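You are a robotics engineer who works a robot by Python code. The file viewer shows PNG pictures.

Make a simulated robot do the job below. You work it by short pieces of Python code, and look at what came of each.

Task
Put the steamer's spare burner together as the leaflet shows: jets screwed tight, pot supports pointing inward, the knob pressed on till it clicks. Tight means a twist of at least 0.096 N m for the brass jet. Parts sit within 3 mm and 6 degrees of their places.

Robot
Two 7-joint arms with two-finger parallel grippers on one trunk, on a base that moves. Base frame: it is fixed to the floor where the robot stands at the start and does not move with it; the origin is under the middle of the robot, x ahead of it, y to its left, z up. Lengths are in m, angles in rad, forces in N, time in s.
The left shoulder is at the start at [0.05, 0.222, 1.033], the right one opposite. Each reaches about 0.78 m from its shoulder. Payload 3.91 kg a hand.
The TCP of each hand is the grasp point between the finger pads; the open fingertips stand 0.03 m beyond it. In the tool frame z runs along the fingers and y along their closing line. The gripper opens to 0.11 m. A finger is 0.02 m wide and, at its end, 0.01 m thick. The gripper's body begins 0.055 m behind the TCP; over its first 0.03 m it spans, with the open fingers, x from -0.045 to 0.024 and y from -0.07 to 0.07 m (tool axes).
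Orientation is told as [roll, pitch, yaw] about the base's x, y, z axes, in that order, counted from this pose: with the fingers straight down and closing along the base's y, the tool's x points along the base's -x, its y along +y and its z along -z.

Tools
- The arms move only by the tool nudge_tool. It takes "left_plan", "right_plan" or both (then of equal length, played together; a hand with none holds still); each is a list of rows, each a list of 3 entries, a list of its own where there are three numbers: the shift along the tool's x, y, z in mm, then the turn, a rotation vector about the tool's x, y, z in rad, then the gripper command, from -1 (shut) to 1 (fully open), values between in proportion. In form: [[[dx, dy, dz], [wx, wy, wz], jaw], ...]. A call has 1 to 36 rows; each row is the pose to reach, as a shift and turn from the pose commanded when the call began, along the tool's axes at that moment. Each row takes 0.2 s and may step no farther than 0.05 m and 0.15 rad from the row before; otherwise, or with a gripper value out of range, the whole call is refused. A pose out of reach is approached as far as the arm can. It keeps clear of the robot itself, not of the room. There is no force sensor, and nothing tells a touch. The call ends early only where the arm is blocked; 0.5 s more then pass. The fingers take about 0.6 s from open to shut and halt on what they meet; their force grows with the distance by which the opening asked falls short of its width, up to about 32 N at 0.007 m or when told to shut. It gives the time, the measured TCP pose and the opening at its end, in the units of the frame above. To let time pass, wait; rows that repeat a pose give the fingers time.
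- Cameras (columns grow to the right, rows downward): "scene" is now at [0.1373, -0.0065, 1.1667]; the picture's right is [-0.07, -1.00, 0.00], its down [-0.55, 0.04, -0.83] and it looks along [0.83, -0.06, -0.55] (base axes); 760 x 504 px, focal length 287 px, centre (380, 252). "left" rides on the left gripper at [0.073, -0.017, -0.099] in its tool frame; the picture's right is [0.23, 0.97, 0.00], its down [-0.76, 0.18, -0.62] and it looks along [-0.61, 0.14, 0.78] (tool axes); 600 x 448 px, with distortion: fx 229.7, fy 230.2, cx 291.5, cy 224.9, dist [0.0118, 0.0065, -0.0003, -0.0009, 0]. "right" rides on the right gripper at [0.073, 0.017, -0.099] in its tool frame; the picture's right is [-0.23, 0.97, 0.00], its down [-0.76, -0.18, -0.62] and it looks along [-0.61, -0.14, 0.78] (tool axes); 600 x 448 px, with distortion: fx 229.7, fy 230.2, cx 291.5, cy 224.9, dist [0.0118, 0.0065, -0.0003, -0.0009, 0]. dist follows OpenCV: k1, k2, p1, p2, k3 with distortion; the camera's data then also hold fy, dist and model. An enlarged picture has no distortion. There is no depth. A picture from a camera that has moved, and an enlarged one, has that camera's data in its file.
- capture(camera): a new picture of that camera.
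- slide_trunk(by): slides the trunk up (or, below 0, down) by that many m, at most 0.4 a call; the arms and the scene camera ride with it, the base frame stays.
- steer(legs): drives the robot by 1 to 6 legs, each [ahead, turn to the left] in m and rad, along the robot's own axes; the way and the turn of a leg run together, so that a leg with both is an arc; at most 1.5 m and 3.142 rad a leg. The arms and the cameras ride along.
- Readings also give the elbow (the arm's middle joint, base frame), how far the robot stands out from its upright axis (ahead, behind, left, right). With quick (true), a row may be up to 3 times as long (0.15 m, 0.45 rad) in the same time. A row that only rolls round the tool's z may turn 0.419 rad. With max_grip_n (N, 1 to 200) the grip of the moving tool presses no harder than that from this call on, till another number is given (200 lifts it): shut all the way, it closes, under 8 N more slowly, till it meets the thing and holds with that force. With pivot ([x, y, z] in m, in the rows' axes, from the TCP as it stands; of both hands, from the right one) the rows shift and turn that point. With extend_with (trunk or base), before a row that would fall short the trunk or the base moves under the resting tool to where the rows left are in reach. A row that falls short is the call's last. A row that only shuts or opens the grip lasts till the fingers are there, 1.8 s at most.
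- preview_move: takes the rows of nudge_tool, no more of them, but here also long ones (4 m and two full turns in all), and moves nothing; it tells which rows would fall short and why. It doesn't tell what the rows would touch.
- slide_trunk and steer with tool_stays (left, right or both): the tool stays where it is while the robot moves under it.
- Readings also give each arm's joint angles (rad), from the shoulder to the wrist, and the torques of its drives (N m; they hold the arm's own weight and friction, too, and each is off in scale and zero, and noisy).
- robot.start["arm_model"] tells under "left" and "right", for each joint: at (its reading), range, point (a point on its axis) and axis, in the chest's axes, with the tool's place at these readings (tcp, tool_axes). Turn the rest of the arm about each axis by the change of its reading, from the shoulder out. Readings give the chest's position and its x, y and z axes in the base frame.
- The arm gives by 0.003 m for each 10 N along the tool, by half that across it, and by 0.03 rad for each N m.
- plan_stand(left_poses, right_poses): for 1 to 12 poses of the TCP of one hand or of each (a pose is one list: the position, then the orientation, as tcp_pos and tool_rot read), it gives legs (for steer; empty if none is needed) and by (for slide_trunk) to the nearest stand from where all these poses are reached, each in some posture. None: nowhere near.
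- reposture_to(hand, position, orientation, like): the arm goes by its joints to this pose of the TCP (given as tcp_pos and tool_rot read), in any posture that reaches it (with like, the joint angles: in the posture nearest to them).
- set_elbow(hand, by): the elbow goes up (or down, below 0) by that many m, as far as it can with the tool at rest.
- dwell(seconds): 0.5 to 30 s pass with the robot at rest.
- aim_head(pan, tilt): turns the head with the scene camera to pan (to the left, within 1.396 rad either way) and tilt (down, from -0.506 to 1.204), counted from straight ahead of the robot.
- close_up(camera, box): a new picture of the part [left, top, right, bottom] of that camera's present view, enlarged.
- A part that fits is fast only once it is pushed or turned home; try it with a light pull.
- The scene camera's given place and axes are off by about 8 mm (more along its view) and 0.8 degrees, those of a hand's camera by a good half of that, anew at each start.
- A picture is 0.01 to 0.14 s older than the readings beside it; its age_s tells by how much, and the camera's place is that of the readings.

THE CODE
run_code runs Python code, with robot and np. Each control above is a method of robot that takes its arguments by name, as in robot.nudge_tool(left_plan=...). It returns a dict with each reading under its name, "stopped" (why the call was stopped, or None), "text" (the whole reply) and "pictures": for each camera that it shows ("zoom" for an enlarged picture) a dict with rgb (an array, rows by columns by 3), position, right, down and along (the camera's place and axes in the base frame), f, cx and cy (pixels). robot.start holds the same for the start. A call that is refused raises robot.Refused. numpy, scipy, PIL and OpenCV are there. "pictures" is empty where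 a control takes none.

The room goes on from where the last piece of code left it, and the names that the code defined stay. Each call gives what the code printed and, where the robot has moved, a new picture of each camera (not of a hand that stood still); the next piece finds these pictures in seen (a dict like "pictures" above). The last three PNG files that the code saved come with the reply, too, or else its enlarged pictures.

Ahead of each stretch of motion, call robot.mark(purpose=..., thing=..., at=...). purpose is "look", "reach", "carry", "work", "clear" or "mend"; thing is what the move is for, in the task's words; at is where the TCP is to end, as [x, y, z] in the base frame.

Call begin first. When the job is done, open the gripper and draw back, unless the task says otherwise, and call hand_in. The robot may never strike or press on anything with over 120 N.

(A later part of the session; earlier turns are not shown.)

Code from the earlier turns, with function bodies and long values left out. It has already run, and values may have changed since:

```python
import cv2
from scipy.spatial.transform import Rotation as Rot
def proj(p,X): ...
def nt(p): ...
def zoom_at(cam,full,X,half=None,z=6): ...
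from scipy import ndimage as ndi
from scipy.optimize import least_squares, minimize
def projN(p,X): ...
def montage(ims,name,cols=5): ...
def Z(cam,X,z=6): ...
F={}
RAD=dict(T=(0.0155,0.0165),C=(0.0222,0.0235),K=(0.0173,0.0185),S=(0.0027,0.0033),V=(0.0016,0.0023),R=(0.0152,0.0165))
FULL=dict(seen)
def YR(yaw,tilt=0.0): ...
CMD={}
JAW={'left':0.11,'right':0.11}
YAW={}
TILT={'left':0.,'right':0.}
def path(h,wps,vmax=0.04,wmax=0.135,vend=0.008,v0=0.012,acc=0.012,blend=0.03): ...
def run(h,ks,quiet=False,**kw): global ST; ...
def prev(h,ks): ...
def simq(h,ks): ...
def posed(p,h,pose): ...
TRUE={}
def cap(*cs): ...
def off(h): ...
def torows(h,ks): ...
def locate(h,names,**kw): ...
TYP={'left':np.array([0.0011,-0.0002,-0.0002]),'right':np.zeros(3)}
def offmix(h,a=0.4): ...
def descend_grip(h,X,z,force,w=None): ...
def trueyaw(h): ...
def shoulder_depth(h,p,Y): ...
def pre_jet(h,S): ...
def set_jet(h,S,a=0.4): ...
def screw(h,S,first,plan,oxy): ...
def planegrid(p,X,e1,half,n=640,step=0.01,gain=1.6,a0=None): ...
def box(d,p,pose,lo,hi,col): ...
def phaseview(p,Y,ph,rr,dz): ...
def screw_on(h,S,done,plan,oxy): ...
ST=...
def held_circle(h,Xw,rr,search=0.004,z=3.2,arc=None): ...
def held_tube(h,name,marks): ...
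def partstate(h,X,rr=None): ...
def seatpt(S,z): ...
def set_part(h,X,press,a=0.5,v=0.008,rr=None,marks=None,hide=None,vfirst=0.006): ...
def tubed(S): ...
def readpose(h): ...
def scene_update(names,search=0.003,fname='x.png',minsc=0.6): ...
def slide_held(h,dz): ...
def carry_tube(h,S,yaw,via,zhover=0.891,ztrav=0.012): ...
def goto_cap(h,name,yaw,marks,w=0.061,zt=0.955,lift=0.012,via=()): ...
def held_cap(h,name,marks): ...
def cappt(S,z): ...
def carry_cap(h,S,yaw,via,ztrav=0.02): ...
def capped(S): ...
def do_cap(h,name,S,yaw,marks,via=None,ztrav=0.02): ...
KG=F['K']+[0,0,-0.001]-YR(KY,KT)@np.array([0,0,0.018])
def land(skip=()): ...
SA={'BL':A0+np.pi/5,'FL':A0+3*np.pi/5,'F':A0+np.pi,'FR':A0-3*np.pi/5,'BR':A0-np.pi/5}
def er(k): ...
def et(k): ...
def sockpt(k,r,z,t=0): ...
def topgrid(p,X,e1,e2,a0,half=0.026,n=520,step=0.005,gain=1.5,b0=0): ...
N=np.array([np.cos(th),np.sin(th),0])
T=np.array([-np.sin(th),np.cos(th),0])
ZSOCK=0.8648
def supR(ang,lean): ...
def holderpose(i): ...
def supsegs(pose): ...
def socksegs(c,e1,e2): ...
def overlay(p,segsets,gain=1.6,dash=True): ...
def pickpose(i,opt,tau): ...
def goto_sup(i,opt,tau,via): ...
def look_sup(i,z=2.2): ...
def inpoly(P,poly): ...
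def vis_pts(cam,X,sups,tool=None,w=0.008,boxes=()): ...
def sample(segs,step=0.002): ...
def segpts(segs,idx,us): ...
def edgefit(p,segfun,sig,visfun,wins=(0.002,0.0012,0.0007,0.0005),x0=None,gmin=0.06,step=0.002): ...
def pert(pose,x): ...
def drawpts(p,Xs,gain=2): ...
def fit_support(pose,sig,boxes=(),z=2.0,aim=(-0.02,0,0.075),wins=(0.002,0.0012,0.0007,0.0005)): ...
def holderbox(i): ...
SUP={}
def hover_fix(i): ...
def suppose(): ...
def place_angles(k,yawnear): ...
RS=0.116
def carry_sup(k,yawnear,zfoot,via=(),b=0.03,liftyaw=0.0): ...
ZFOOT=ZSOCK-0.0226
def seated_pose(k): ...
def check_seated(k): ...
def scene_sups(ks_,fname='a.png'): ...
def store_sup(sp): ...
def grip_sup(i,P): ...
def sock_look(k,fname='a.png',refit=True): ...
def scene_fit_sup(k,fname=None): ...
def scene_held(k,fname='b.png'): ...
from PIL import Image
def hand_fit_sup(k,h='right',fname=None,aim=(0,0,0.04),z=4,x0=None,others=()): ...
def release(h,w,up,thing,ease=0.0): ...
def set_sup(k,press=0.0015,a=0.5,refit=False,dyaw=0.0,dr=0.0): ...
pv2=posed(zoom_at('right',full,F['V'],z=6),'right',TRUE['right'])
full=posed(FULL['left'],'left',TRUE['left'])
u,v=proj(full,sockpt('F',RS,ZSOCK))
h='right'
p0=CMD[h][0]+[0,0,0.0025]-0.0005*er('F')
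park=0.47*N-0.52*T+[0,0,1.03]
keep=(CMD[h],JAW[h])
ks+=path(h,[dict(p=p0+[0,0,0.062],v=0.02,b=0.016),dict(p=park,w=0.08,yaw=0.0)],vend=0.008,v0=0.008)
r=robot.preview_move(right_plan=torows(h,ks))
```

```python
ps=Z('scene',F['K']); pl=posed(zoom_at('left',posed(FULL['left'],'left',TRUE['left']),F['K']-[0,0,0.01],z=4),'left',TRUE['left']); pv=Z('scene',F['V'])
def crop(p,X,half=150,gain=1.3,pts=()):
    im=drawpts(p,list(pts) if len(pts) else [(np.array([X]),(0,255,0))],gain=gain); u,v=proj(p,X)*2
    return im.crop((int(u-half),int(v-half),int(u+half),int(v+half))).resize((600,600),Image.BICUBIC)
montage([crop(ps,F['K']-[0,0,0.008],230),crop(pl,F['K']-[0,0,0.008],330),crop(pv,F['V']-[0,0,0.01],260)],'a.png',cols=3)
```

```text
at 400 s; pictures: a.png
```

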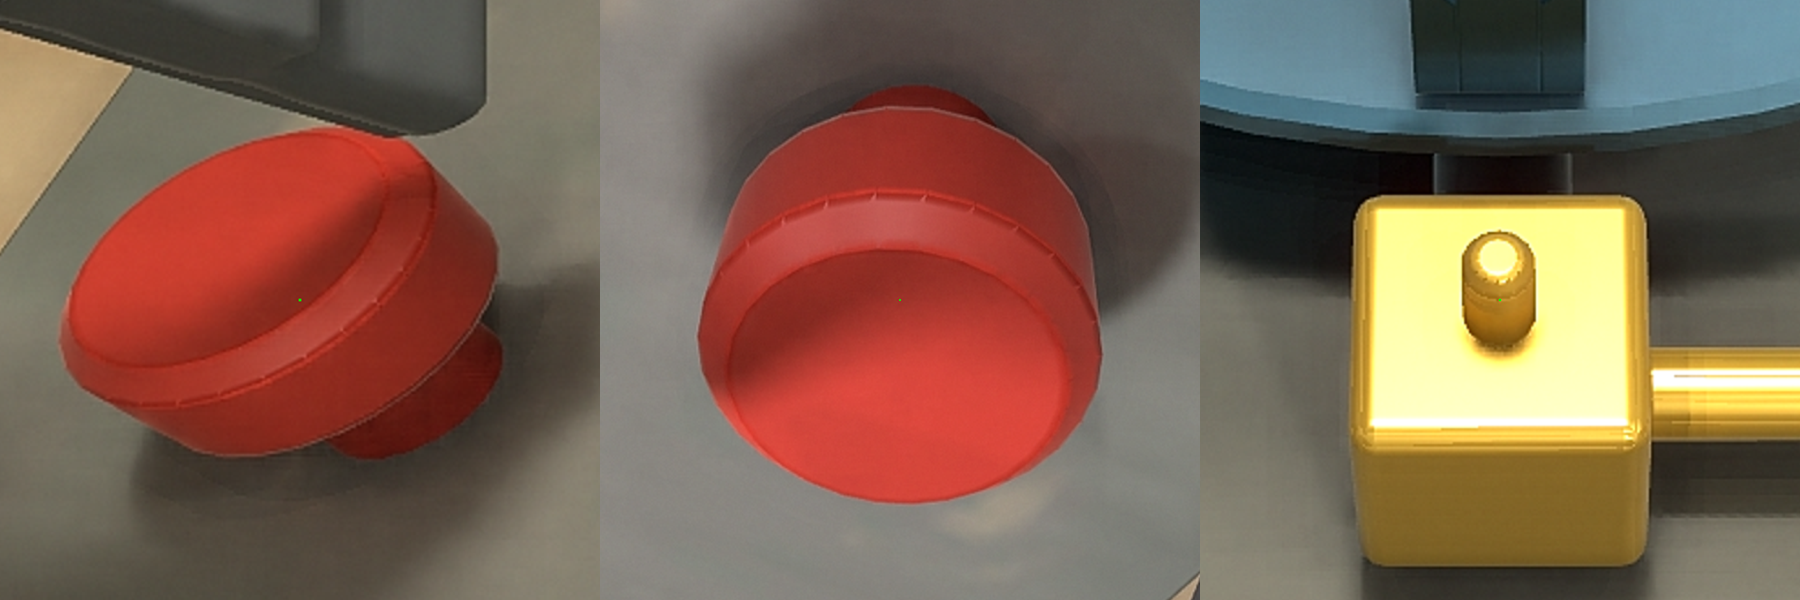

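```python
KP=np.array([[0.009,0],[0.017,0.012],[0.018,0.025],[0.015,0.0285]])
def axR(a,b): return Rot.from_rotvec([a,b,0]).as_matrix()
def knobsegs(o,Rk,KP_=None,n=24):
    KP_=KP if KP_ is None else KP_; segs=[]; a=np.linspace(0,2*np.pi,n+1); f_=1/np.cos(np.pi/n)**0.67
    for r_,z_ in KP_:
        C=o+np.stack([r_*f_*np.cos(a),r_*f_*np.sin(a),z_+0*a],1)@Rk.T; segs+=list(zip(C[:-1],C[1:]))
    return segs
def knobvis(cam,X,o,Rk,tool=None,w=0.036):
    L_=np.linalg.norm(X-cam,axis=1)[:,None,None]; d=(cam-X)[:,None,:]/L_
    P=X[:,None,:]+d*np.arange(0.001,0.05,0.0005)[None,:,None]; Q=(P-o)@Rk
    rr=np.interp(Q[...,2],[0,KP[1,1]-1e-5,KP[1,1],KP[2,1],KP[3,1]],[KP[0,0],KP[0,0],KP[1,0],KP[2,0],KP[3,0]],left=0,right=0)
    hid=(np.hypot(Q[...,0],Q[...,1])<rr-0.0003).any(1)
    return ~hid&(vis_pts(cam,X,[],tool,w) if tool is not None else True)
def multifit(views,segfun,sig,wins=(0.0015,0.001,0.0006,0.0004),x0=None,gmin=0.05,step=0.002):
    x=np.zeros(len(sig)) if x0 is None else np.array(x0,float); sig=np.array(sig); idx0,us0=sample(segfun(x),step); V=[]
    for p,visfun in views:
        f=np.sqrt(p['rgb'].astype(np.float32)+5); H,W=f.shape[:2]
        gx=np.stack([ndi.gaussian_filter(f[...,k],1.2,order=(0,1)) for k in range(3)],-1); gy=np.stack([ndi.gaussian_filter(f[...,k],1.2,order=(1,0)) for k in range(3)],-1)
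        X,D=segpts(segfun(x),idx0,us0); uv=projN(p,X); keep=visfun(X)&(uv[:,0]>6)&(uv[:,0]<W-6)&(uv[:,1]>6)&(uv[:,1]<H-6)
        V.append((p,gx,gy,idx0[keep],us0[keep]))
    for win in wins:
        M=[]
        for p,gx,gy,idx,us in V:
            X,D=segpts(segfun(x),idx,us); uv=projN(p,X); tg=projN(p,X+D/np.linalg.norm(D,axis=1)[:,None]*1e-4)-uv; tg/=np.linalg.norm(tg,axis=1)[:,None]; nr=np.stack([-tg[:,1],tg[:,0]],1)
            ppm=p['f']/((X-p['position'])@p['along']); s=np.linspace(-1,1,81)[None,:]*(win*ppm)[:,None]; G=0
            for sh in (-2,0,2):
                mu=(uv[:,0:1]-0.5+s*nr[:,0:1]+sh*tg[:,0:1]).astype(np.float32); mv=(uv[:,1:2]-0.5+s*nr[:,1:2]+sh*tg[:,1:2]).astype(np.float32)
                G=G+cv2.remap(gx,mu,mv,cv2.INTER_LINEAR)*nr[:,0,None,None]+cv2.remap(gy,mu,mv,cv2.INTER_LINEAR)*nr[:,1,None,None]
            G=np.linalg.norm(G,axis=-1)/3; sc=G*np.exp(-0.5*np.linspace(-1,1,81)**2*1.2); j=sc.argmax(1); g=G[np.arange(len(j)),j]
            good=(j>0)&(j<80)&(g>gmin); M.append((uv+s[np.arange(len(j)),j][:,None]*nr,nr,ppm,np.sqrt(np.clip(g/0.5,0,1))*good))
        def res(x):
            S=segfun(x); out=[x/sig]
            for (p,_,_,idx,us),(tgt,nr,ppm,wt) in zip(V,M):
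                X,_=segpts(S,idx,us); e=((projN(p,X)-tgt)*nr).sum(1)/ppm/0.0003; out.append(wt*np.sign(e)*np.sqrt(np.log1p(e*e))*0.5)
            return np.concatenate(out)
        o=least_squares(res,x,x_scale=sig); x=o.x
    sd=np.sqrt(np.diag(np.linalg.inv(o.jac.T@o.jac)))
    return x,sd,[segpts(segfun(x),v[3],v[4])[0] for v in V],[(int((m[3]>0).sum()),len(m[3])) for m in M]
KO=np.array([*F['K'][:2],0.809]); I3=np.eye(3)
for it in range(2):
    x,sd,Xs,n=multifit([(ps,lambda X:knobvis(ps['position'],X,KO,I3,TRUE['left'],0.052)),(pl,lambda X:knobvis(pl['position'],X,KO,I3,TRUE['left'],0.052))],lambda x:knobsegs(KO+x[:3],I3,KP+np.concatenate([[x[3],0],x[4:]]).reshape(4,2)),[.001,.001,.001]+[.001]*7,wins=(0.002,0.0012,0.0007,0.0004))
    KO=KO+x[:3]; KP=KP+np.concatenate([[x[3],0],x[4:]]).reshape(4,2); print(KO,np.round(KP*1000,2).tolist(),np.round(sd*1000,2),n)
montage([crop(ps,F['K']-[0,0,0.008],230,pts=[(Xs[0],(0,255,0))]),crop(pl,F['K']-[0,0,0.008],330,pts=[(Xs[1],(0,255,0))])],'a.png',cols=2)
```

```text
[0.5034 0.3289 0.8092] [[9.18, 0.0], [16.87, 13.35], [17.72, 25.95], [15.09, 28.57]] [0.08 0.12 0.3  0.21 0.12 0.33 0.06 0.3  0.06 0.29] [(224, 224), (229, 230)]
[0.5034 0.3289 0.8089] [[9.01, 0.0], [16.9, 13.68], [17.74, 26.25], [15.09, 28.83]] [0.08 0.11 0.27 0.17 0.12 0.3  0.06 0.26 0.06 0.26] [(228, 228), (252, 252)]
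at 400 s; pictures: a.png
```

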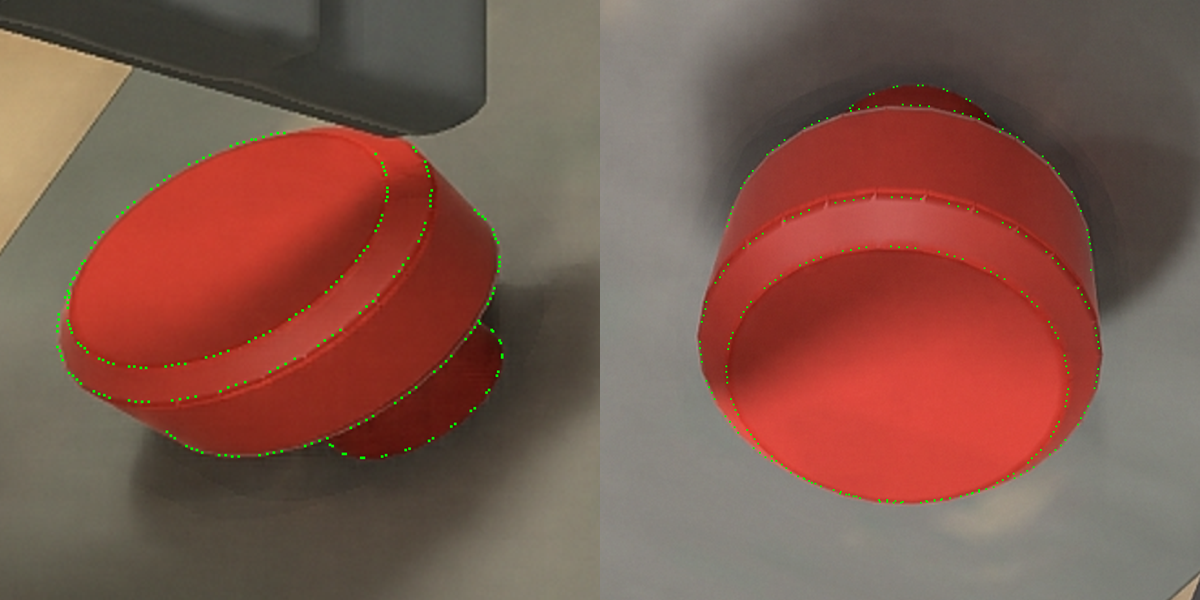

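```python
KP=np.array([[0.009,0],[0.0169,0.0139],[0.0178,0.0259],[0.015,0.029]])
h='left'; KG=KO+[0,0,0.026]-0.017*CMD[h][1][:,2]; print(KG)
robot.mark(purpose='reach',thing='knob',at=list(KG))
descend_grip(h,KG,KG[2],200)
cap('scene'); locate(h,['R1','R2','R3','R4','R5'])
def fit_knob(o,Rk,sig=(.002,.002,.002,.02,.02),scene=True,hand=True,fname='a.png',wins=(0.002,0.0012,0.0007,0.0004),vis_tool=True):
    h='left'; w=ST['left_gripper_width']+0.001; views=[]; c=o+Rk@[0,0,0.016]
    if hand: views.append(posed(zoom_at(h,posed(FULL[h],h,TRUE[h]),c,z=3.2),h,TRUE[h]))
    if scene: views.append(Z('scene',c))
    V=[(p,(lambda X,p=p:knobvis(p['position'],X,o,Rk,TRUE[h] if vis_tool else None,w))) for p in views]
    x,sd,Xs,n=multifit(V,lambda x:knobsegs(o+x[:3]+Rk@[0,0,0.026]-axR(*x[3:])@Rk@[0,0,0.026],axR(*x[3:])@Rk),sig,wins=wins)
    o2=o+x[:3]+Rk@[0,0,0.026]-axR(*x[3:])@Rk@[0,0,0.026]; R2=axR(*x[3:])@Rk
    print('knob fit',np.round(x*1000,2),'sd',np.round(sd*1000,2),n,'bottom',np.round(o2,4),'axis mrad',np.round(R2[:2,2]*1000,1))
    montage([crop(p,c,330 if (hand and i==0) else 260,pts=[(X,(0,255,0))]) for i,(p,X) in enumerate(zip(views,Xs))],fname,cols=2)
    return o2,R2
ko,kR=fit_knob(KO,I3)
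```

```text
[0.4974 0.326  0.8505]
t=401.5 rows=5 cmd=[ 0.4967  0.3269  0.8504  0.45   -0.4     0.    ] err mm=[ 0.1 -0.6 -0.3] mrad=[-1.  2.  2.] w=0.0339
   q=[1.721, 1.625, -2.086, 2.039, -2.059, 0.962, -2.302] tau=[5.22, -0.65, 5.72, 1.01, -0.04, -0.42, -0.1]
locate left: true-read mm [-0.3  0.2 -0.5] true-cmd mm [ 0.63 -1.58 -0.8 ] mrad [-0.9  2.2  3.5] {'R2': 0.05, 'R3': 0.04}
knob fit [-0.22 -0.74  0.36 -5.    2.01] sd [0.1  0.12 0.13 5.02 4.45] [(220, 220), (121, 122)] bottom [0.5031 0.328  0.8092] axis mrad [2. 5.]
at 402 s; pictures: scene, left, a.png
```

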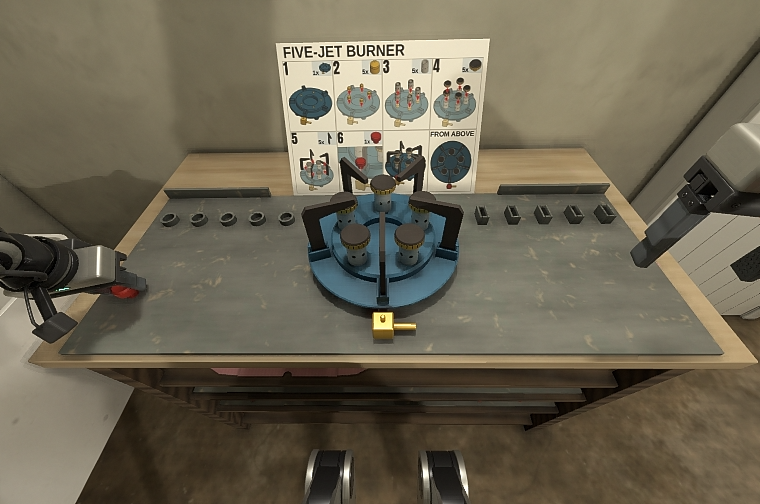

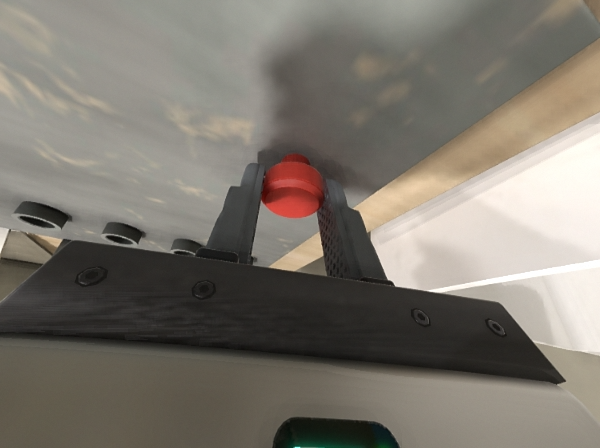

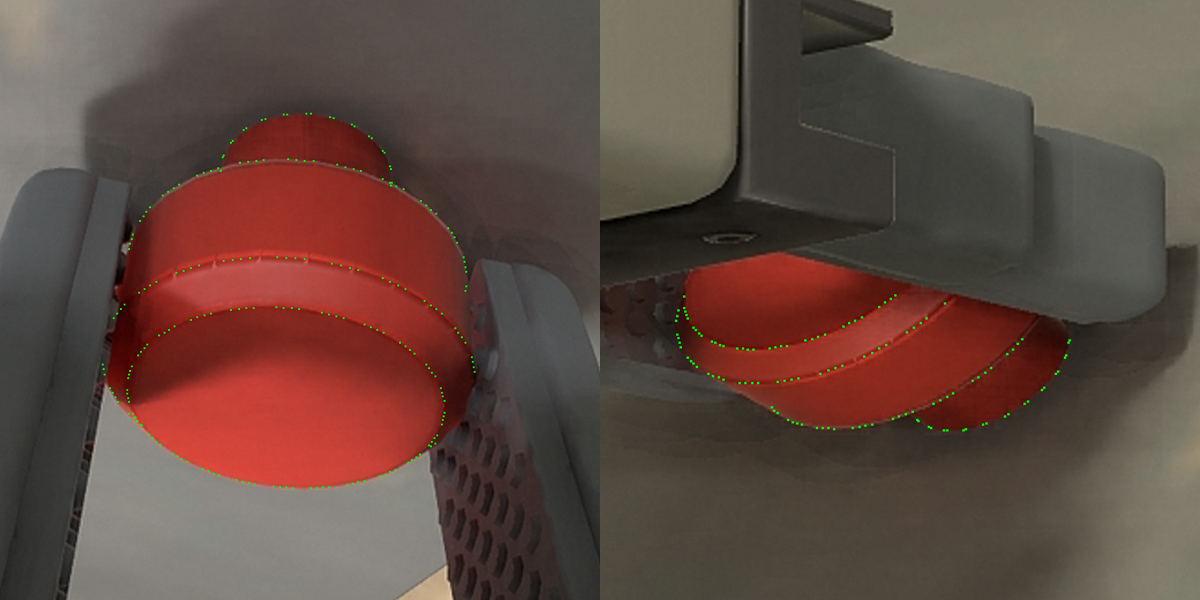

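```python
h='left'; p1,R1=TRUE[h]; KN=dict(o=R1.T@(ko-p1),R=R1.T@kR); print(np.round(KN['o']*1000,2),KN['R'][:,2])
def knobpose(): p1,R1=TRUE['left']; return p1+R1@KN['o'],R1@KN['R']
yaw=0.19; tilt=-0.4; Rt=YR(yaw,tilt); print('axis',Rt@KN['R'][:,2])
end=F['V']+[0,0,0.007]-Rt@KN['o']-TYP[h]; p0=CMD[h][0]
robot.mark(purpose='carry',thing='knob',at=list(end-[0,0,0.022]))
via=end+0.10*T-0.004*N+[0,0,0.018]
ks=path(h,[dict(p=p0+[0,0,0.05],b=0.03,v=0.03),dict(p=via,yaw=0.24,b=0.04),dict(p=end+[0,0,0.016],yaw=yaw,b=0.012,v=0.03),dict(p=end,v=0.012)],vend=0.003,v0=0.006)
print(np.round([[*nt(k_[:3]+YR(k_[3],k_[4])@KN['o']),k_[3]] for k_ in ks],3).tolist())
r=robot.preview_move(left_plan=torows(h,ks)); print(len(ks),r['text'],simq(h,ks)[0])
print(robot.start['arm_model']['left'].keys() if isinstance(robot.start['arm_model']['left'],dict) else '')
print([j['range'] for j in robot.start['arm_model']['left']['joints']] if 'joints' in robot.start['arm_model']['left'] else robot.start['arm_model']['left'])
```

```text
[ 9.81 -0.06 39.71] [-0.3909  0.0037 -0.9204]
axis [0.0009 0.004  1.    ]
[[0.557, 0.226, 0.822, 0.45], [0.557, 0.225, 0.845, 0.449], [0.551, 0.198, 0.862, 0.433], [0.542, 0.159, 0.864, 0.409], [0.534, 0.121, 0.867, 0.385], [0.526, 0.082, 0.87, 0.361], [0.517, 0.044, 0.872, 0.337], [0.509, 0.005, 0.875, 0.313], [0.501, -0.033, 0.877, 0.289], [0.492, -0.072, 0.88, 0.266], [0.486, -0.109, 0.882, 0.244], [0.485, -0.142, 0.882, 0.226], [0.486, -0.172, 0.881, 0.211], [0.487, -0.2, 0.881, 0.197], [0.487, -0.214, 0.873, 0.19], [0.487, -0.214, 0.865, 0.19]]
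16 left hand would fall short: row 8, 9, 10, 11, 12 (row 8: joint 4 at its end (1 is at the shoulder); short by 0.029 m and 0.017 rad; another posture of the arm reaches the last pose; with extend_with the robot looks for a place from which the rows are in reach) [ 1.7712  0.1614 -1.8827  2.2471 -1.9444  1.4314 -1.0077]
dict_keys(['at', 'range', 'point', 'axis', 'slides', 'tcp', 'tool_axes'])
{'at': [2.25968, 0.44715, -1.49034, 1.40586, -0.97162, 2.00992, -2.01795], 'range': [[-1.15192, 2.96706], [-0.40143, 2.56563], [-2.56563, 2.56563], [0.03491, 2.51327], [-2.86234, 2.86234], [-2.00713, 2.00713], [-3.00197, 3.00197]], 'point': [[0.05, 0.1578, 0.0], [0.05, 0.2222, 0.0], [0.1121, 0.2608, 0.0512], [0.2628, 0.333, 0.1773], [0.3117, 0.2693, 0.2267], [0.3885, 0.1096, 0.3101], [0.3885, 0.1096, 0.2551]], 'axis': [[0.0, -1.0, 0.0], [-0.6357, 0.0, 0.7719], [-0.696, -0.4325, -0.5732], [0.6605, -0.0725, -0.7473], [-0.3921, 0.8155, -0.4256], [0.9012, 0.4333, 0.0], [-0.0002, 0.0005, 1.0]], 'slides': [False, False, False, False, False, False, False], 'tcp': [0.3885, 0.1095, 0.1201], 'tool_axes': [[-1.0, -0.0011, -0.0002], [-0.0011, 1.0, -0.0005], [0.0002, -0.0005, -1.0]]}
at 402 s; pictures: scene
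```

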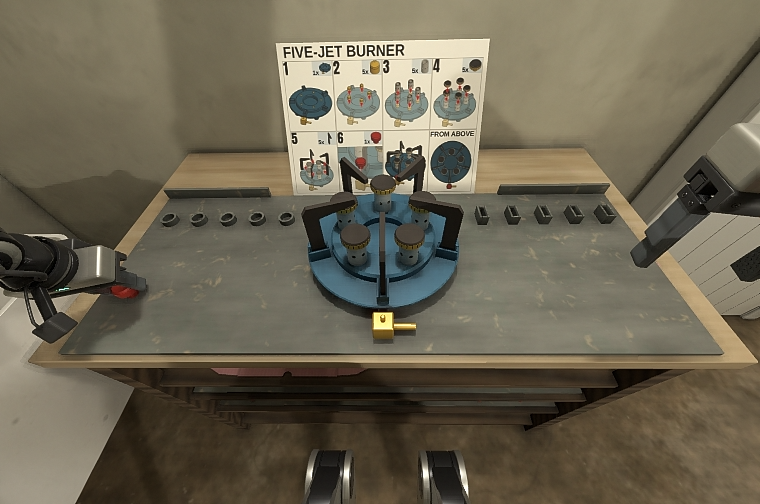

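```python
def W(n,t,z,yaw,tilt): return n*N+t*T+[0,0,z]-YR(yaw,tilt)@KN['o']-TYP['left']
wps=[dict(p=p0+[0,0,0.055],b=0.03,v=0.03),dict(p=W(0.548,-0.03,0.882,0.32,-0.33),yaw=0.32,tilt=-0.33,b=0.06),dict(p=W(0.488,-0.16,0.884,0.23,-0.36),yaw=0.23,tilt=-0.36,b=0.03),dict(p=end+[0,0,0.018],yaw=yaw,tilt=-0.4,b=0.012,v=0.03),dict(p=end,v=0.012)]
ks=path(h,wps,vend=0.003,v0=0.006)
print(np.round([[*nt(k_[:3]+YR(k_[3],k_[4])@KN['o']),k_[3],k_[4]] for k_ in ks],3).tolist())
r=robot.preview_move(left_plan=torows(h,ks)); print(len(ks),r['text'])
print([np.round(simq(h,ks[:i])[0][3],2) for i in range(4,len(ks)+1)])
```

```text
[[0.557, 0.226, 0.822, 0.45, -0.4], [0.557, 0.226, 0.845, 0.45, -0.4], [0.556, 0.202, 0.866, 0.438, -0.394], [0.554, 0.163, 0.869, 0.418, -0.383], [0.553, 0.124, 0.872, 0.398, -0.372], [0.551, 0.084, 0.875, 0.378, -0.361], [0.55, 0.045, 0.877, 0.358, -0.35], [0.547, 0.006, 0.88, 0.338, -0.341], [0.54, -0.033, 0.882, 0.315, -0.337], [0.528, -0.07, 0.883, 0.292, -0.34], [0.512, -0.106, 0.883, 0.267, -0.348], [0.496, -0.141, 0.884, 0.243, -0.356], [0.488, -0.175, 0.884, 0.219, -0.372], [0.487, -0.203, 0.883, 0.198, -0.392], [0.487, -0.214, 0.873, 0.19, -0.4], [0.487, -0.214, 0.865, 0.19, -0.4]]
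16 every row is in reach
[np.float64(2.23), np.float64(2.29), np.float64(2.33), np.float64(2.36), np.float64(2.37), np.float64(2.38), np.float64(2.39), np.float64(2.4), np.float64(2.39), np.float64(2.34), np.float64(2.28), np.float64(2.25), np.float64(2.25)]
at 402 s; pictures: scene
```

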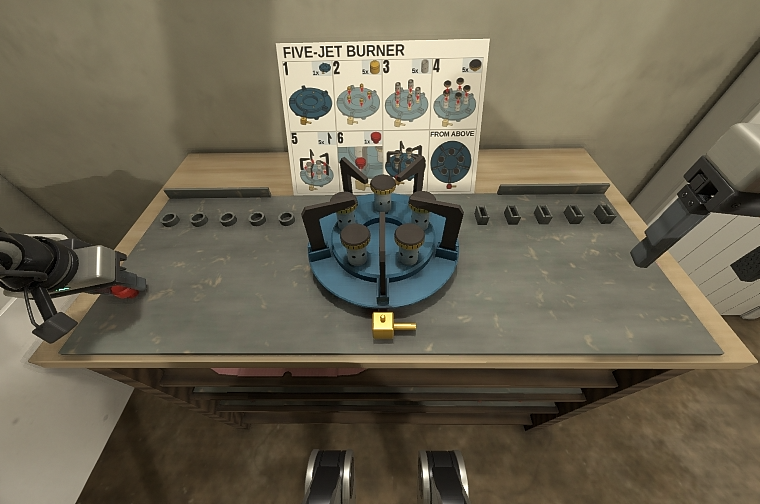

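```python
robot.mark(purpose='carry',thing='knob',at=list(end-[0,0,0.022]))
run(h,ks)
cap('left'); TRUE[h]=readpose(h); print(np.round(off(h)*1000,2))
ko2,kR2=fit_knob(*knobpose(),sig=(.0005,.0005,.0005,.02,.02),scene=False)
full=posed(FULL[h],h,TRUE[h]); pz=posed(zoom_at(h,full,F['V'],z=3.2),h,TRUE[h])
drawpts(pz,[(np.array([F['V'],knobpose()[0]]),(0,255,0))],gain=1.3).save('b.png')
```

```text
t=405.4 rows=16 cmd=[ 0.5132 -0.1165  0.905   0.19   -0.4     0.    ] err mm=[ 0.4 -0.7 -2.5] mrad=[ 2. -4.  1.] w=0.0339
   q=[1.658, 0.187, -1.82, 2.244, -2.007, 1.531, -1.045] tau=[11.01, 0.25, 5.31, 0.62, -0.25, 0.13, -0.08]
[ 0.96 -1.16 -2.  ]
knob fit [ 0.02 -0.03  0.01  3.72 -6.12] sd [0.24 0.11 0.2  5.69 5.45] [(219, 220)] bottom [ 0.5209 -0.1164  0.8626] axis mrad [-9.  -0.8]
at 405 s; pictures: scene, left, a.png, b.png
```

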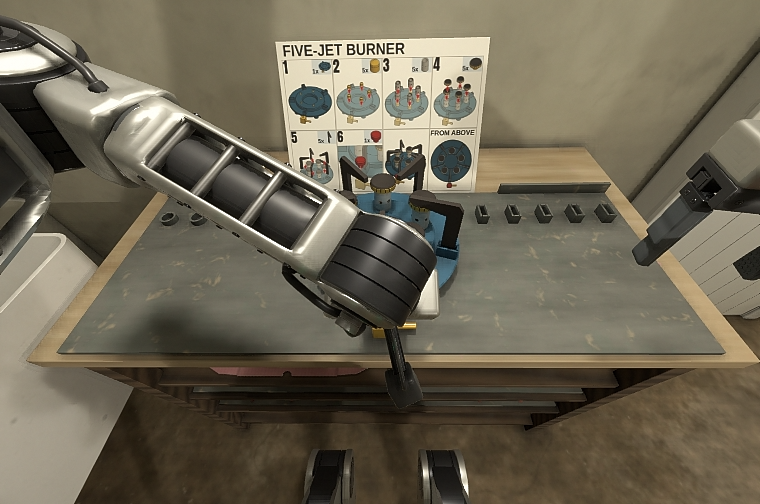

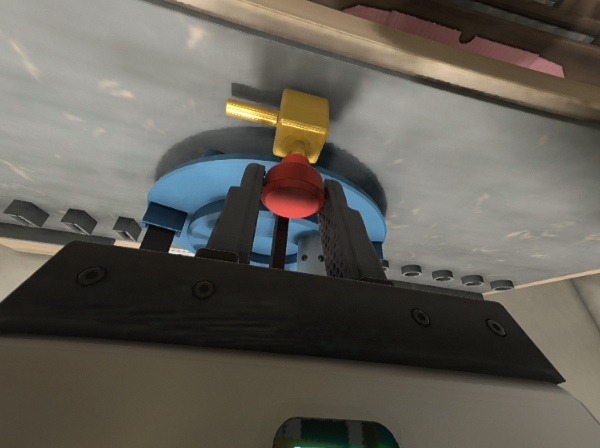

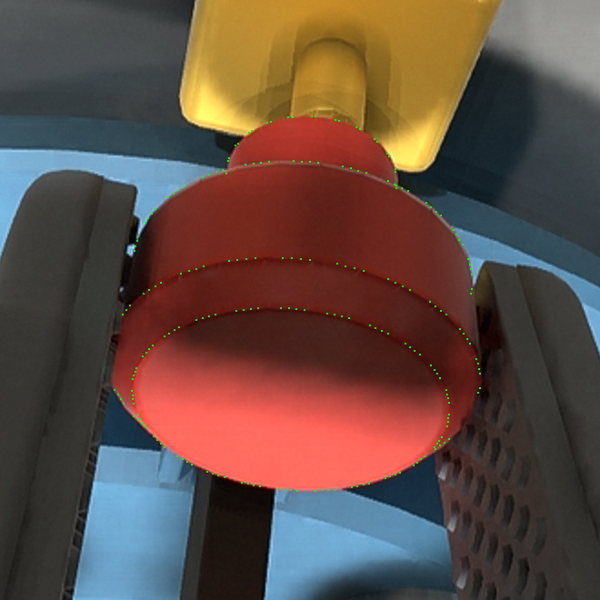

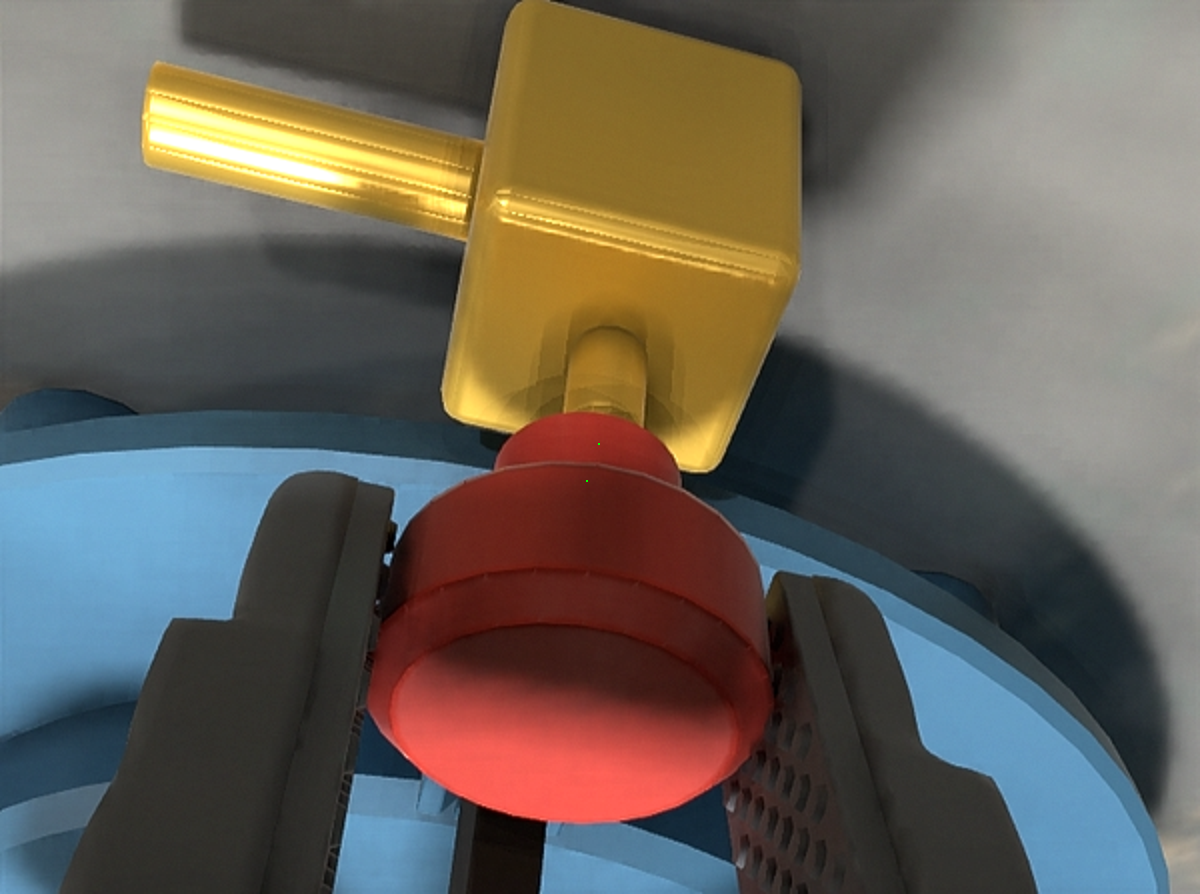

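```python
def multifit2(views,sig,wins=(0.0015,0.001,0.0006,0.0004),x0=None,gmin=0.05,step=0.001):
    x=np.zeros(len(sig)) if x0 is None else np.array(x0,float); sig=np.array(sig); V=[]
    for p,segfun,visfun in views:
        idx0,us0=sample(segfun(x),step)
        f=np.sqrt(p['rgb'].astype(np.float32)+5); H,W_=f.shape[:2]
        gx=np.stack([ndi.gaussian_filter(f[...,k],1.2,order=(0,1)) for k in range(3)],-1); gy=np.stack([ndi.gaussian_filter(f[...,k],1.2,order=(1,0)) for k in range(3)],-1)
        X,D=segpts(segfun(x),idx0,us0); uv=projN(p,X); keep=visfun(X)&(uv[:,0]>6)&(uv[:,0]<W_-6)&(uv[:,1]>6)&(uv[:,1]<H-6)
        V.append((p,gx,gy,idx0[keep],us0[keep],segfun))
    for win in wins:
        M=[]
        for p,gx,gy,idx,us,segfun in V:
            X,D=segpts(segfun(x),idx,us); uv=projN(p,X); tg=projN(p,X+D/np.linalg.norm(D,axis=1)[:,None]*1e-4)-uv; tg/=np.linalg.norm(tg,axis=1)[:,None]; nr=np.stack([-tg[:,1],tg[:,0]],1)
            ppm=p['f']/((X-p['position'])@p['along']); s=np.linspace(-1,1,81)[None,:]*(win*ppm)[:,None]; G=0
            for sh in (-2,0,2):
                mu=(uv[:,0:1]-0.5+s*nr[:,0:1]+sh*tg[:,0:1]).astype(np.float32); mv=(uv[:,1:2]-0.5+s*nr[:,1:2]+sh*tg[:,1:2]).astype(np.float32)
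                G=G+cv2.remap(gx,mu,mv,cv2.INTER_LINEAR)*nr[:,0,None,None]+cv2.remap(gy,mu,mv,cv2.INTER_LINEAR)*nr[:,1,None,None]
            G=np.linalg.norm(G,axis=-1)/3; sc=G*np.exp(-0.5*np.linspace(-1,1,81)**2*1.2); j=sc.argmax(1); g=G[np.arange(len(j)),j]
            good=(j>0)&(j<80)&(g>gmin); M.append((uv+s[np.arange(len(j)),j][:,None]*nr,nr,ppm,np.sqrt(np.clip(g/0.5,0,1))*good))
        def res(x):
            out=[x/sig]
            for (p,_,_,idx,us,segfun),(tgt,nr,ppm,wt) in zip(V,M):
                X,_=segpts(segfun(x),idx,us); e=((projN(p,X)-tgt)*nr).sum(1)/ppm/0.0003; out.append(wt*np.sign(e)*np.sqrt(np.log1p(e*e))*0.5)
            return np.concatenate(out)
        o=least_squares(res,x,x_scale=sig); x=o.x
    sd=np.sqrt(np.diag(np.linalg.inv(o.jac.T@o.jac)))
    return x,sd,[segpts(v[5](x),v[3],v[4])[0] for v in V],[(int((m[3]>0).sum()),len(m[3])) for m in M]
EZ=np.array([0,0,1.])
def valvesegs(cam,c,S,c0,stemtop=True):
    """c: stem foot on the body's top; S=(a,b,H,stem len); c0 fixes which edges show"""
    a,b,H,L=S; rho=0.002; ax=[N,T,EZ]; hs=np.array([a,b,H/2])-rho; m=c-EZ*H/2; m0=c0-EZ*0.016; segs=[]
    fr=lambda i,s:(cam-m0)@ax[i]*s>0.016
    for i in range(3):
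        j,k=(i+1)%3,(i+2)%3
        for sj in (-1,1):
            for sk in (-1,1):
                if fr(j,sj)!=fr(k,sk):
                    q=m+sj*hs[j]*ax[j]+sk*hs[k]*ax[k]; nrm=np.cross(ax[i],q-cam); nrm/=np.linalg.norm(nrm); nrm*=np.sign(nrm@(sj*ax[j]+sk*ax[k]))
                    segs.append((q+rho*nrm-hs[i]*ax[i],q+rho*nrm+hs[i]*ax[i]))
    d=cam-c0; d[2]=0; d/=np.linalg.norm(d); e=np.cross(EZ,d)
    for s in (-1,1): segs.append((c+s*0.004*e,c+s*0.004*e+EZ*(L-0.004)))
    C=[c+0.00407*(np.cos(u)*d+np.sin(u)*e) for u in np.linspace(-1.3,1.3,6)]; segs+=list(zip(C[:-1],C[1:]))
    if stemtop:
        C=[c+EZ*L+0.00213*(np.cos(u)*d+np.sin(u)*e) for u in np.linspace(0,2*np.pi,8)]; segs+=list(zip(C[:-1],C[1:]))
    return segs
VC=np.array([*F['V'][:2],0.841]); VS=np.array([0.016,0.016,0.032,0.016])
allvis=lambda X:(X-VC)@T>-0.0145
kp=knobpose()
def pipefree(X): return ~(((X-VC)@T<-0.0135)&(abs((X-VC)@N)<0.0075))&~(((X-VC)@N>0.0135)&(abs((X-VC)@T)<0.010))
for it in range(2):
    views=[(pv,lambda x:valvesegs(pv['position'],VC+x[:3],VS+x[3:7],VC),pipefree),
       (pv2,lambda x:valvesegs(pv2['position'],VC+x[:3]+x[7:10],VS+x[3:7],VC),pipefree),
       (pz,lambda x:valvesegs(pz['position'],VC+x[:3]+x[10:13],VS+x[3:7],VC,False),lambda X:pipefree(X)&knobvis(pz['position'],X,*kp)&(projN(pz,X)[:,1]<207)|((X-VC)@T>0.0135)&(projN(pz,X)[:,1]<230))]
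    x,sd,Xs,n=multifit2(views,[.001,.001,.002]+[.002]*4+[.0004,.0004,.0006]+[.001,.001,.0007],wins=(0.002,0.0012,0.0007,0.0004))
    VC=VC+x[:3]; VS=VS+x[3:7]; print(VC,VS,np.round(x[7:]*1000,2),np.round(sd*1000,2),n)
montage([crop(pv,VC,260,pts=[(Xs[0],(0,255,0))]),crop(pv2,VC,400,pts=[(Xs[1],(0,255,0))]),crop(pz,VC-[0,0,0.005],300,pts=[(Xs[2],(0,255,0))])],'a.png',cols=3)
e=kp[0]-(VC+x[10:13]); print('knob bottom - stem foot (n,t,z)',np.round(nt(e)*1000,2))
```

```text
[ 0.5206 -0.1155  0.8443] [0.0148 0.0158 0.0328 0.0133] [-0.27  0.    0.11  0.48  0.17  0.14] [0.35 0.1  0.74 0.12 0.07 0.45 0.55 0.27 0.13 0.54 0.33 0.17 0.52] [(162, 162), (162, 162), (126, 126)]
[ 0.5204 -0.1156  0.845 ] [0.0148 0.0158 0.0331 0.0128] [-0.16  0.08  0.11  0.39  0.1  -0.05] [0.36 0.1  0.75 0.12 0.07 0.42 0.54 0.27 0.14 0.54 0.32 0.17 0.53] [(152, 152), (152, 152), (125, 125)]
knob bottom - stem foot (n,t,z) [-0.31 -0.94 17.7 ]
at 405 s; pictures: a.png
```

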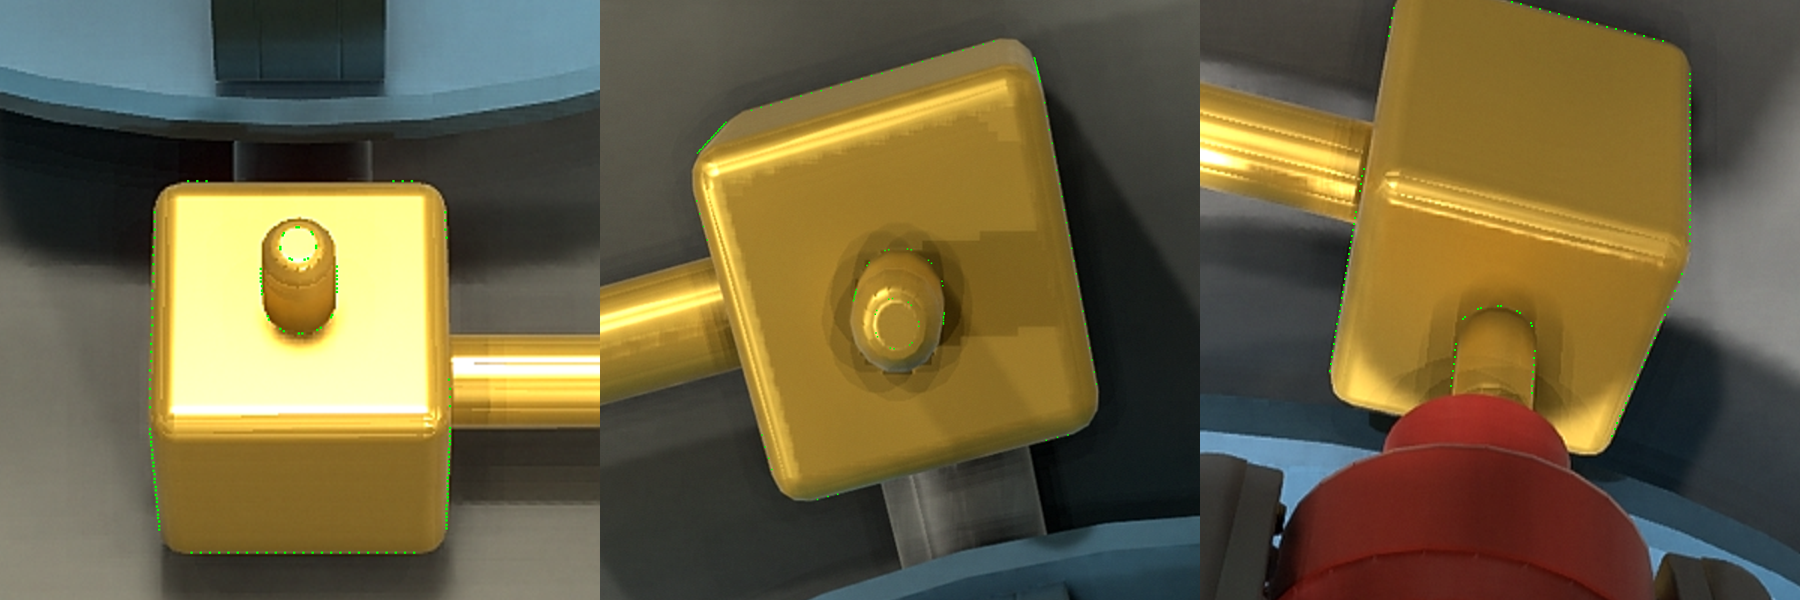

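```python
TRUE[h]=(TRUE[h][0]-x[10:13],TRUE[h][1])
def knob_look(fname='b.png',refit=True):
    h='left'; cap(h); TRUE[h]=readpose(h)
    kp=knobpose()
    if refit:
        kp=fit_knob(*kp,sig=(.001,.0005,.003,.01,.03),scene=False,wins=(0.003,0.0015,0.0008,0.0004))
    full=posed(FULL[h],h,TRUE[h]); p=posed(zoom_at(h,full,VC,z=3.2),h,TRUE[h])
    def vis(X):
        return pipefree(X)&knobvis(p['position'],X,*kp,TRUE[h],ST['left_gripper_width']+0.001)
    x,sd,Xs,n=multifit2([(p,lambda x:valvesegs(p['position'],VC+x,VS,VC,False),vis)],[.001,.001,.0007],wins=(0.002,0.0012,0.0007,0.0004))
    e=kp[0]-(VC+x); print('valve seen',np.round(x*1000,2),n,'knob bottom - stem foot (n,t,z)',np.round(nt(e)*1000,2),'in tool',np.round(TRUE[h][1].T@(kp[0]-TRUE[h][0])*1000,2),'offset',np.round((off(h)-x)*1000,2))
    drawpts(p,[(Xs[0],(0,255,0))],gain=1.3).save(fname)
    TRUE[h]=(TRUE[h][0]-x,TRUE[h][1]); return e
tgt=VC+[0,0,0.0005]-TRUE[h][1]@KN['o']-offmix(h,0.7); p0=CMD[h][0]; print(tgt-p0)
run(h,path(h,[dict(p=[tgt[0],tgt[1],p0[2]-0.003],b=0.001,v=0.003),dict(p=tgt,v=0.004)],vend=0.0015,v0=0.003,acc=0.004))
knob_look()
```

```text
[-0.      0.0007 -0.0177]
t=406.7 rows=5 cmd=[ 0.5132 -0.1158  0.8873  0.19   -0.4     0.    ] err mm=[-0.   0.4  0. ] mrad=[-0. -4.  1.] w=0.0339
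   q=[1.628, 0.183, -1.862, 2.236, -2.058, 1.511, -1.033] tau=[9.94, 1.66, 4.49, 0.97, 0.0, 0.26, -0.12]
knob fit [ 0.05 -0.03 -0.04  3.23 -4.43] sd [0.28 0.12 0.24 5.15 5.5 ] [(220, 220)] bottom [ 0.5206 -0.1155  0.8474] axis mrad [-6.9  2.1]
valve seen [ 0.08 -0.42  0.23] [(104, 104)] knob bottom - stem foot (n,t,z) [0.16 0.49 2.21] in tool [ 9.66 -0.03 39.81] offset [ 0.64 -0.39  0.34]
at 407 s; pictures: scene, left, a.png, b.png
```

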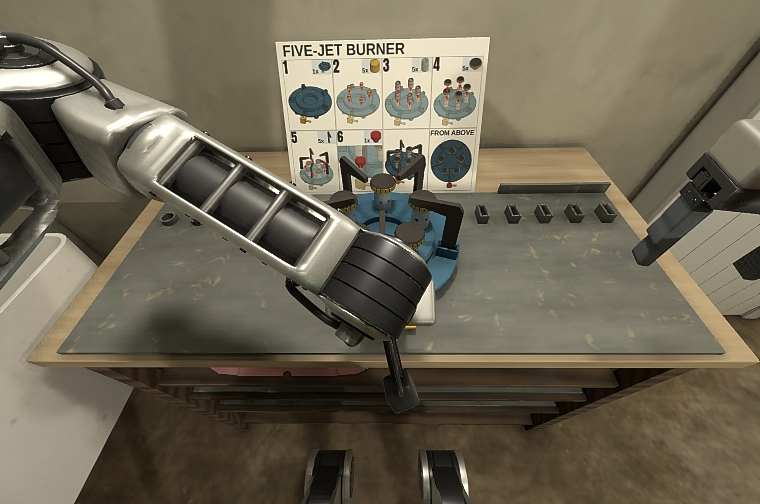

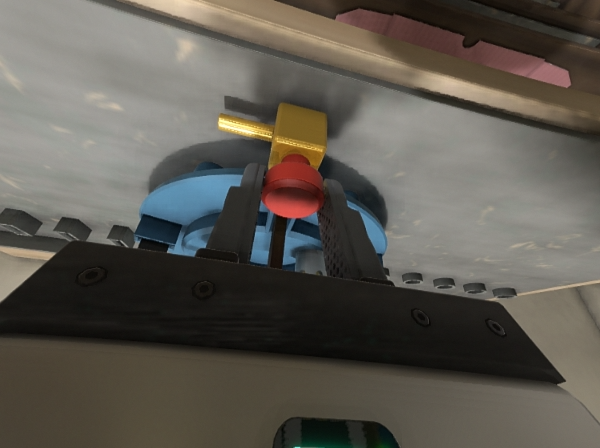

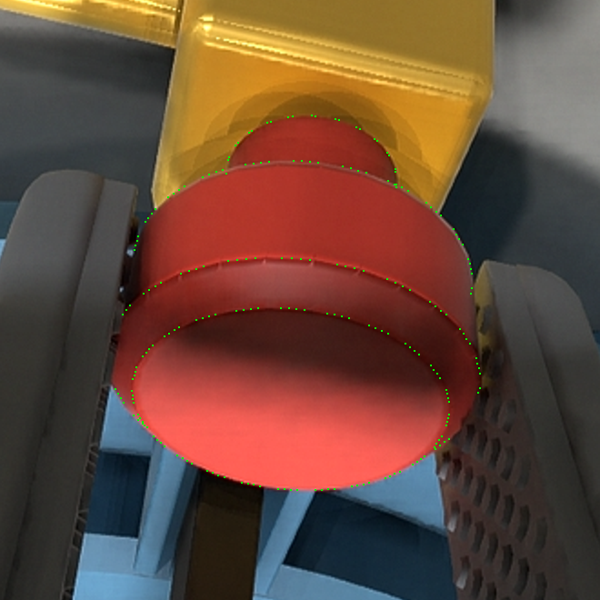

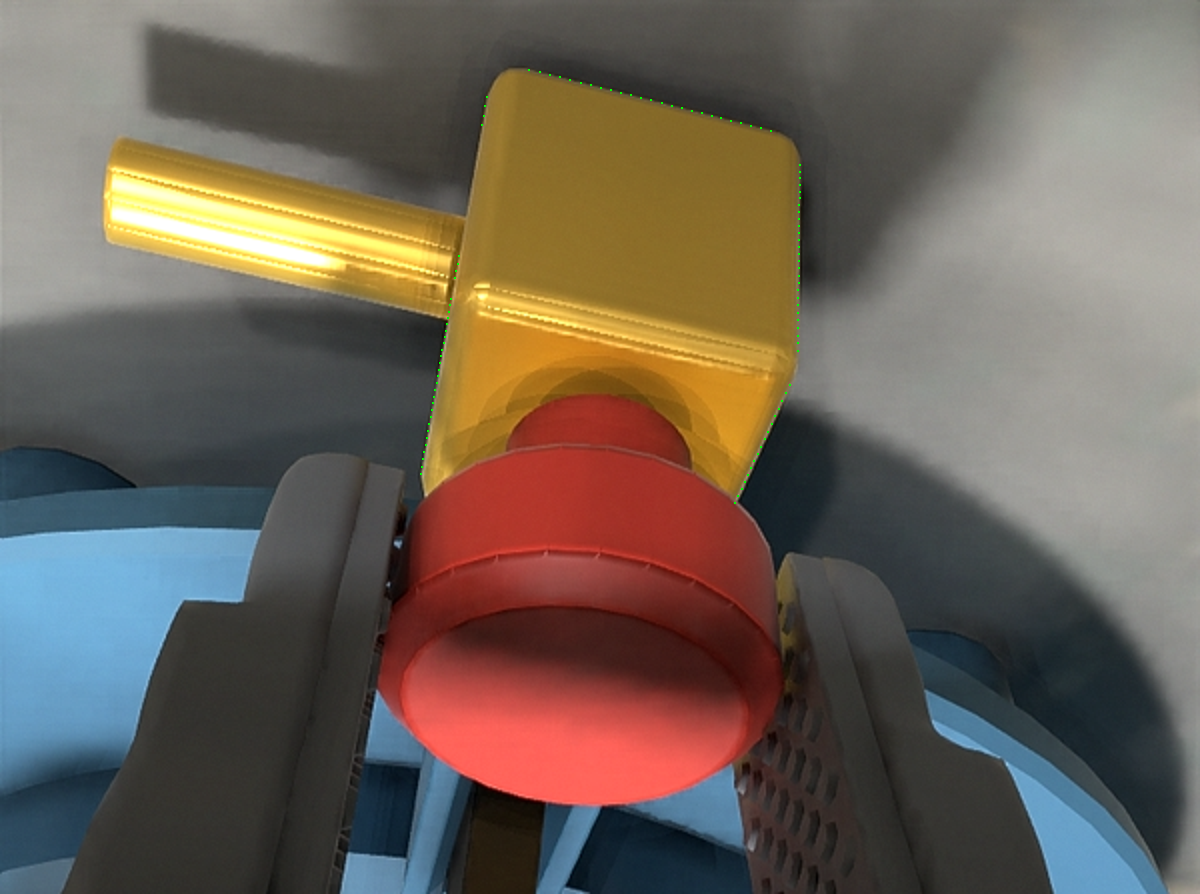

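```python
p0=CMD[h][0].copy(); tgt=p0-[0,0,0.007]
robot.mark(purpose='work',thing='knob',at=list(tgt))
run(h,path(h,[dict(p=tgt,v=0.003)],vend=0.0015,v0=0.002,acc=0.004))
knob_look()
```

```text
t=407.4 rows=3 cmd=[ 0.5132 -0.1158  0.8803  0.19   -0.4     0.    ] err mm=[ 0.2 -0.9  5.7] mrad=[ 2. -6.  1.] w=0.0339
   q=[1.625, 0.182, -1.866, 2.232, -2.063, 1.511, -1.033] tau=[7.09, 0.73, 0.92, -0.55, 0.3, -0.04, -0.06]
knob fit [ 0.04 -0.03 -0.02  1.92  0.26] sd [0.28 0.12 0.24 5.1  5.44] [(220, 220)] bottom [ 0.5214 -0.1166  0.8463] axis mrad [-4.5  1.2]
valve seen [ 1.02 -1.1   0.42] [(105, 105)] knob bottom - stem foot (n,t,z) [-0.01  0.08  0.89] in tool [ 9.78 -0.04 39.74] offset [ 0.6  -0.87  5.98]
at 407 s; pictures: scene, a.png, b.png
```

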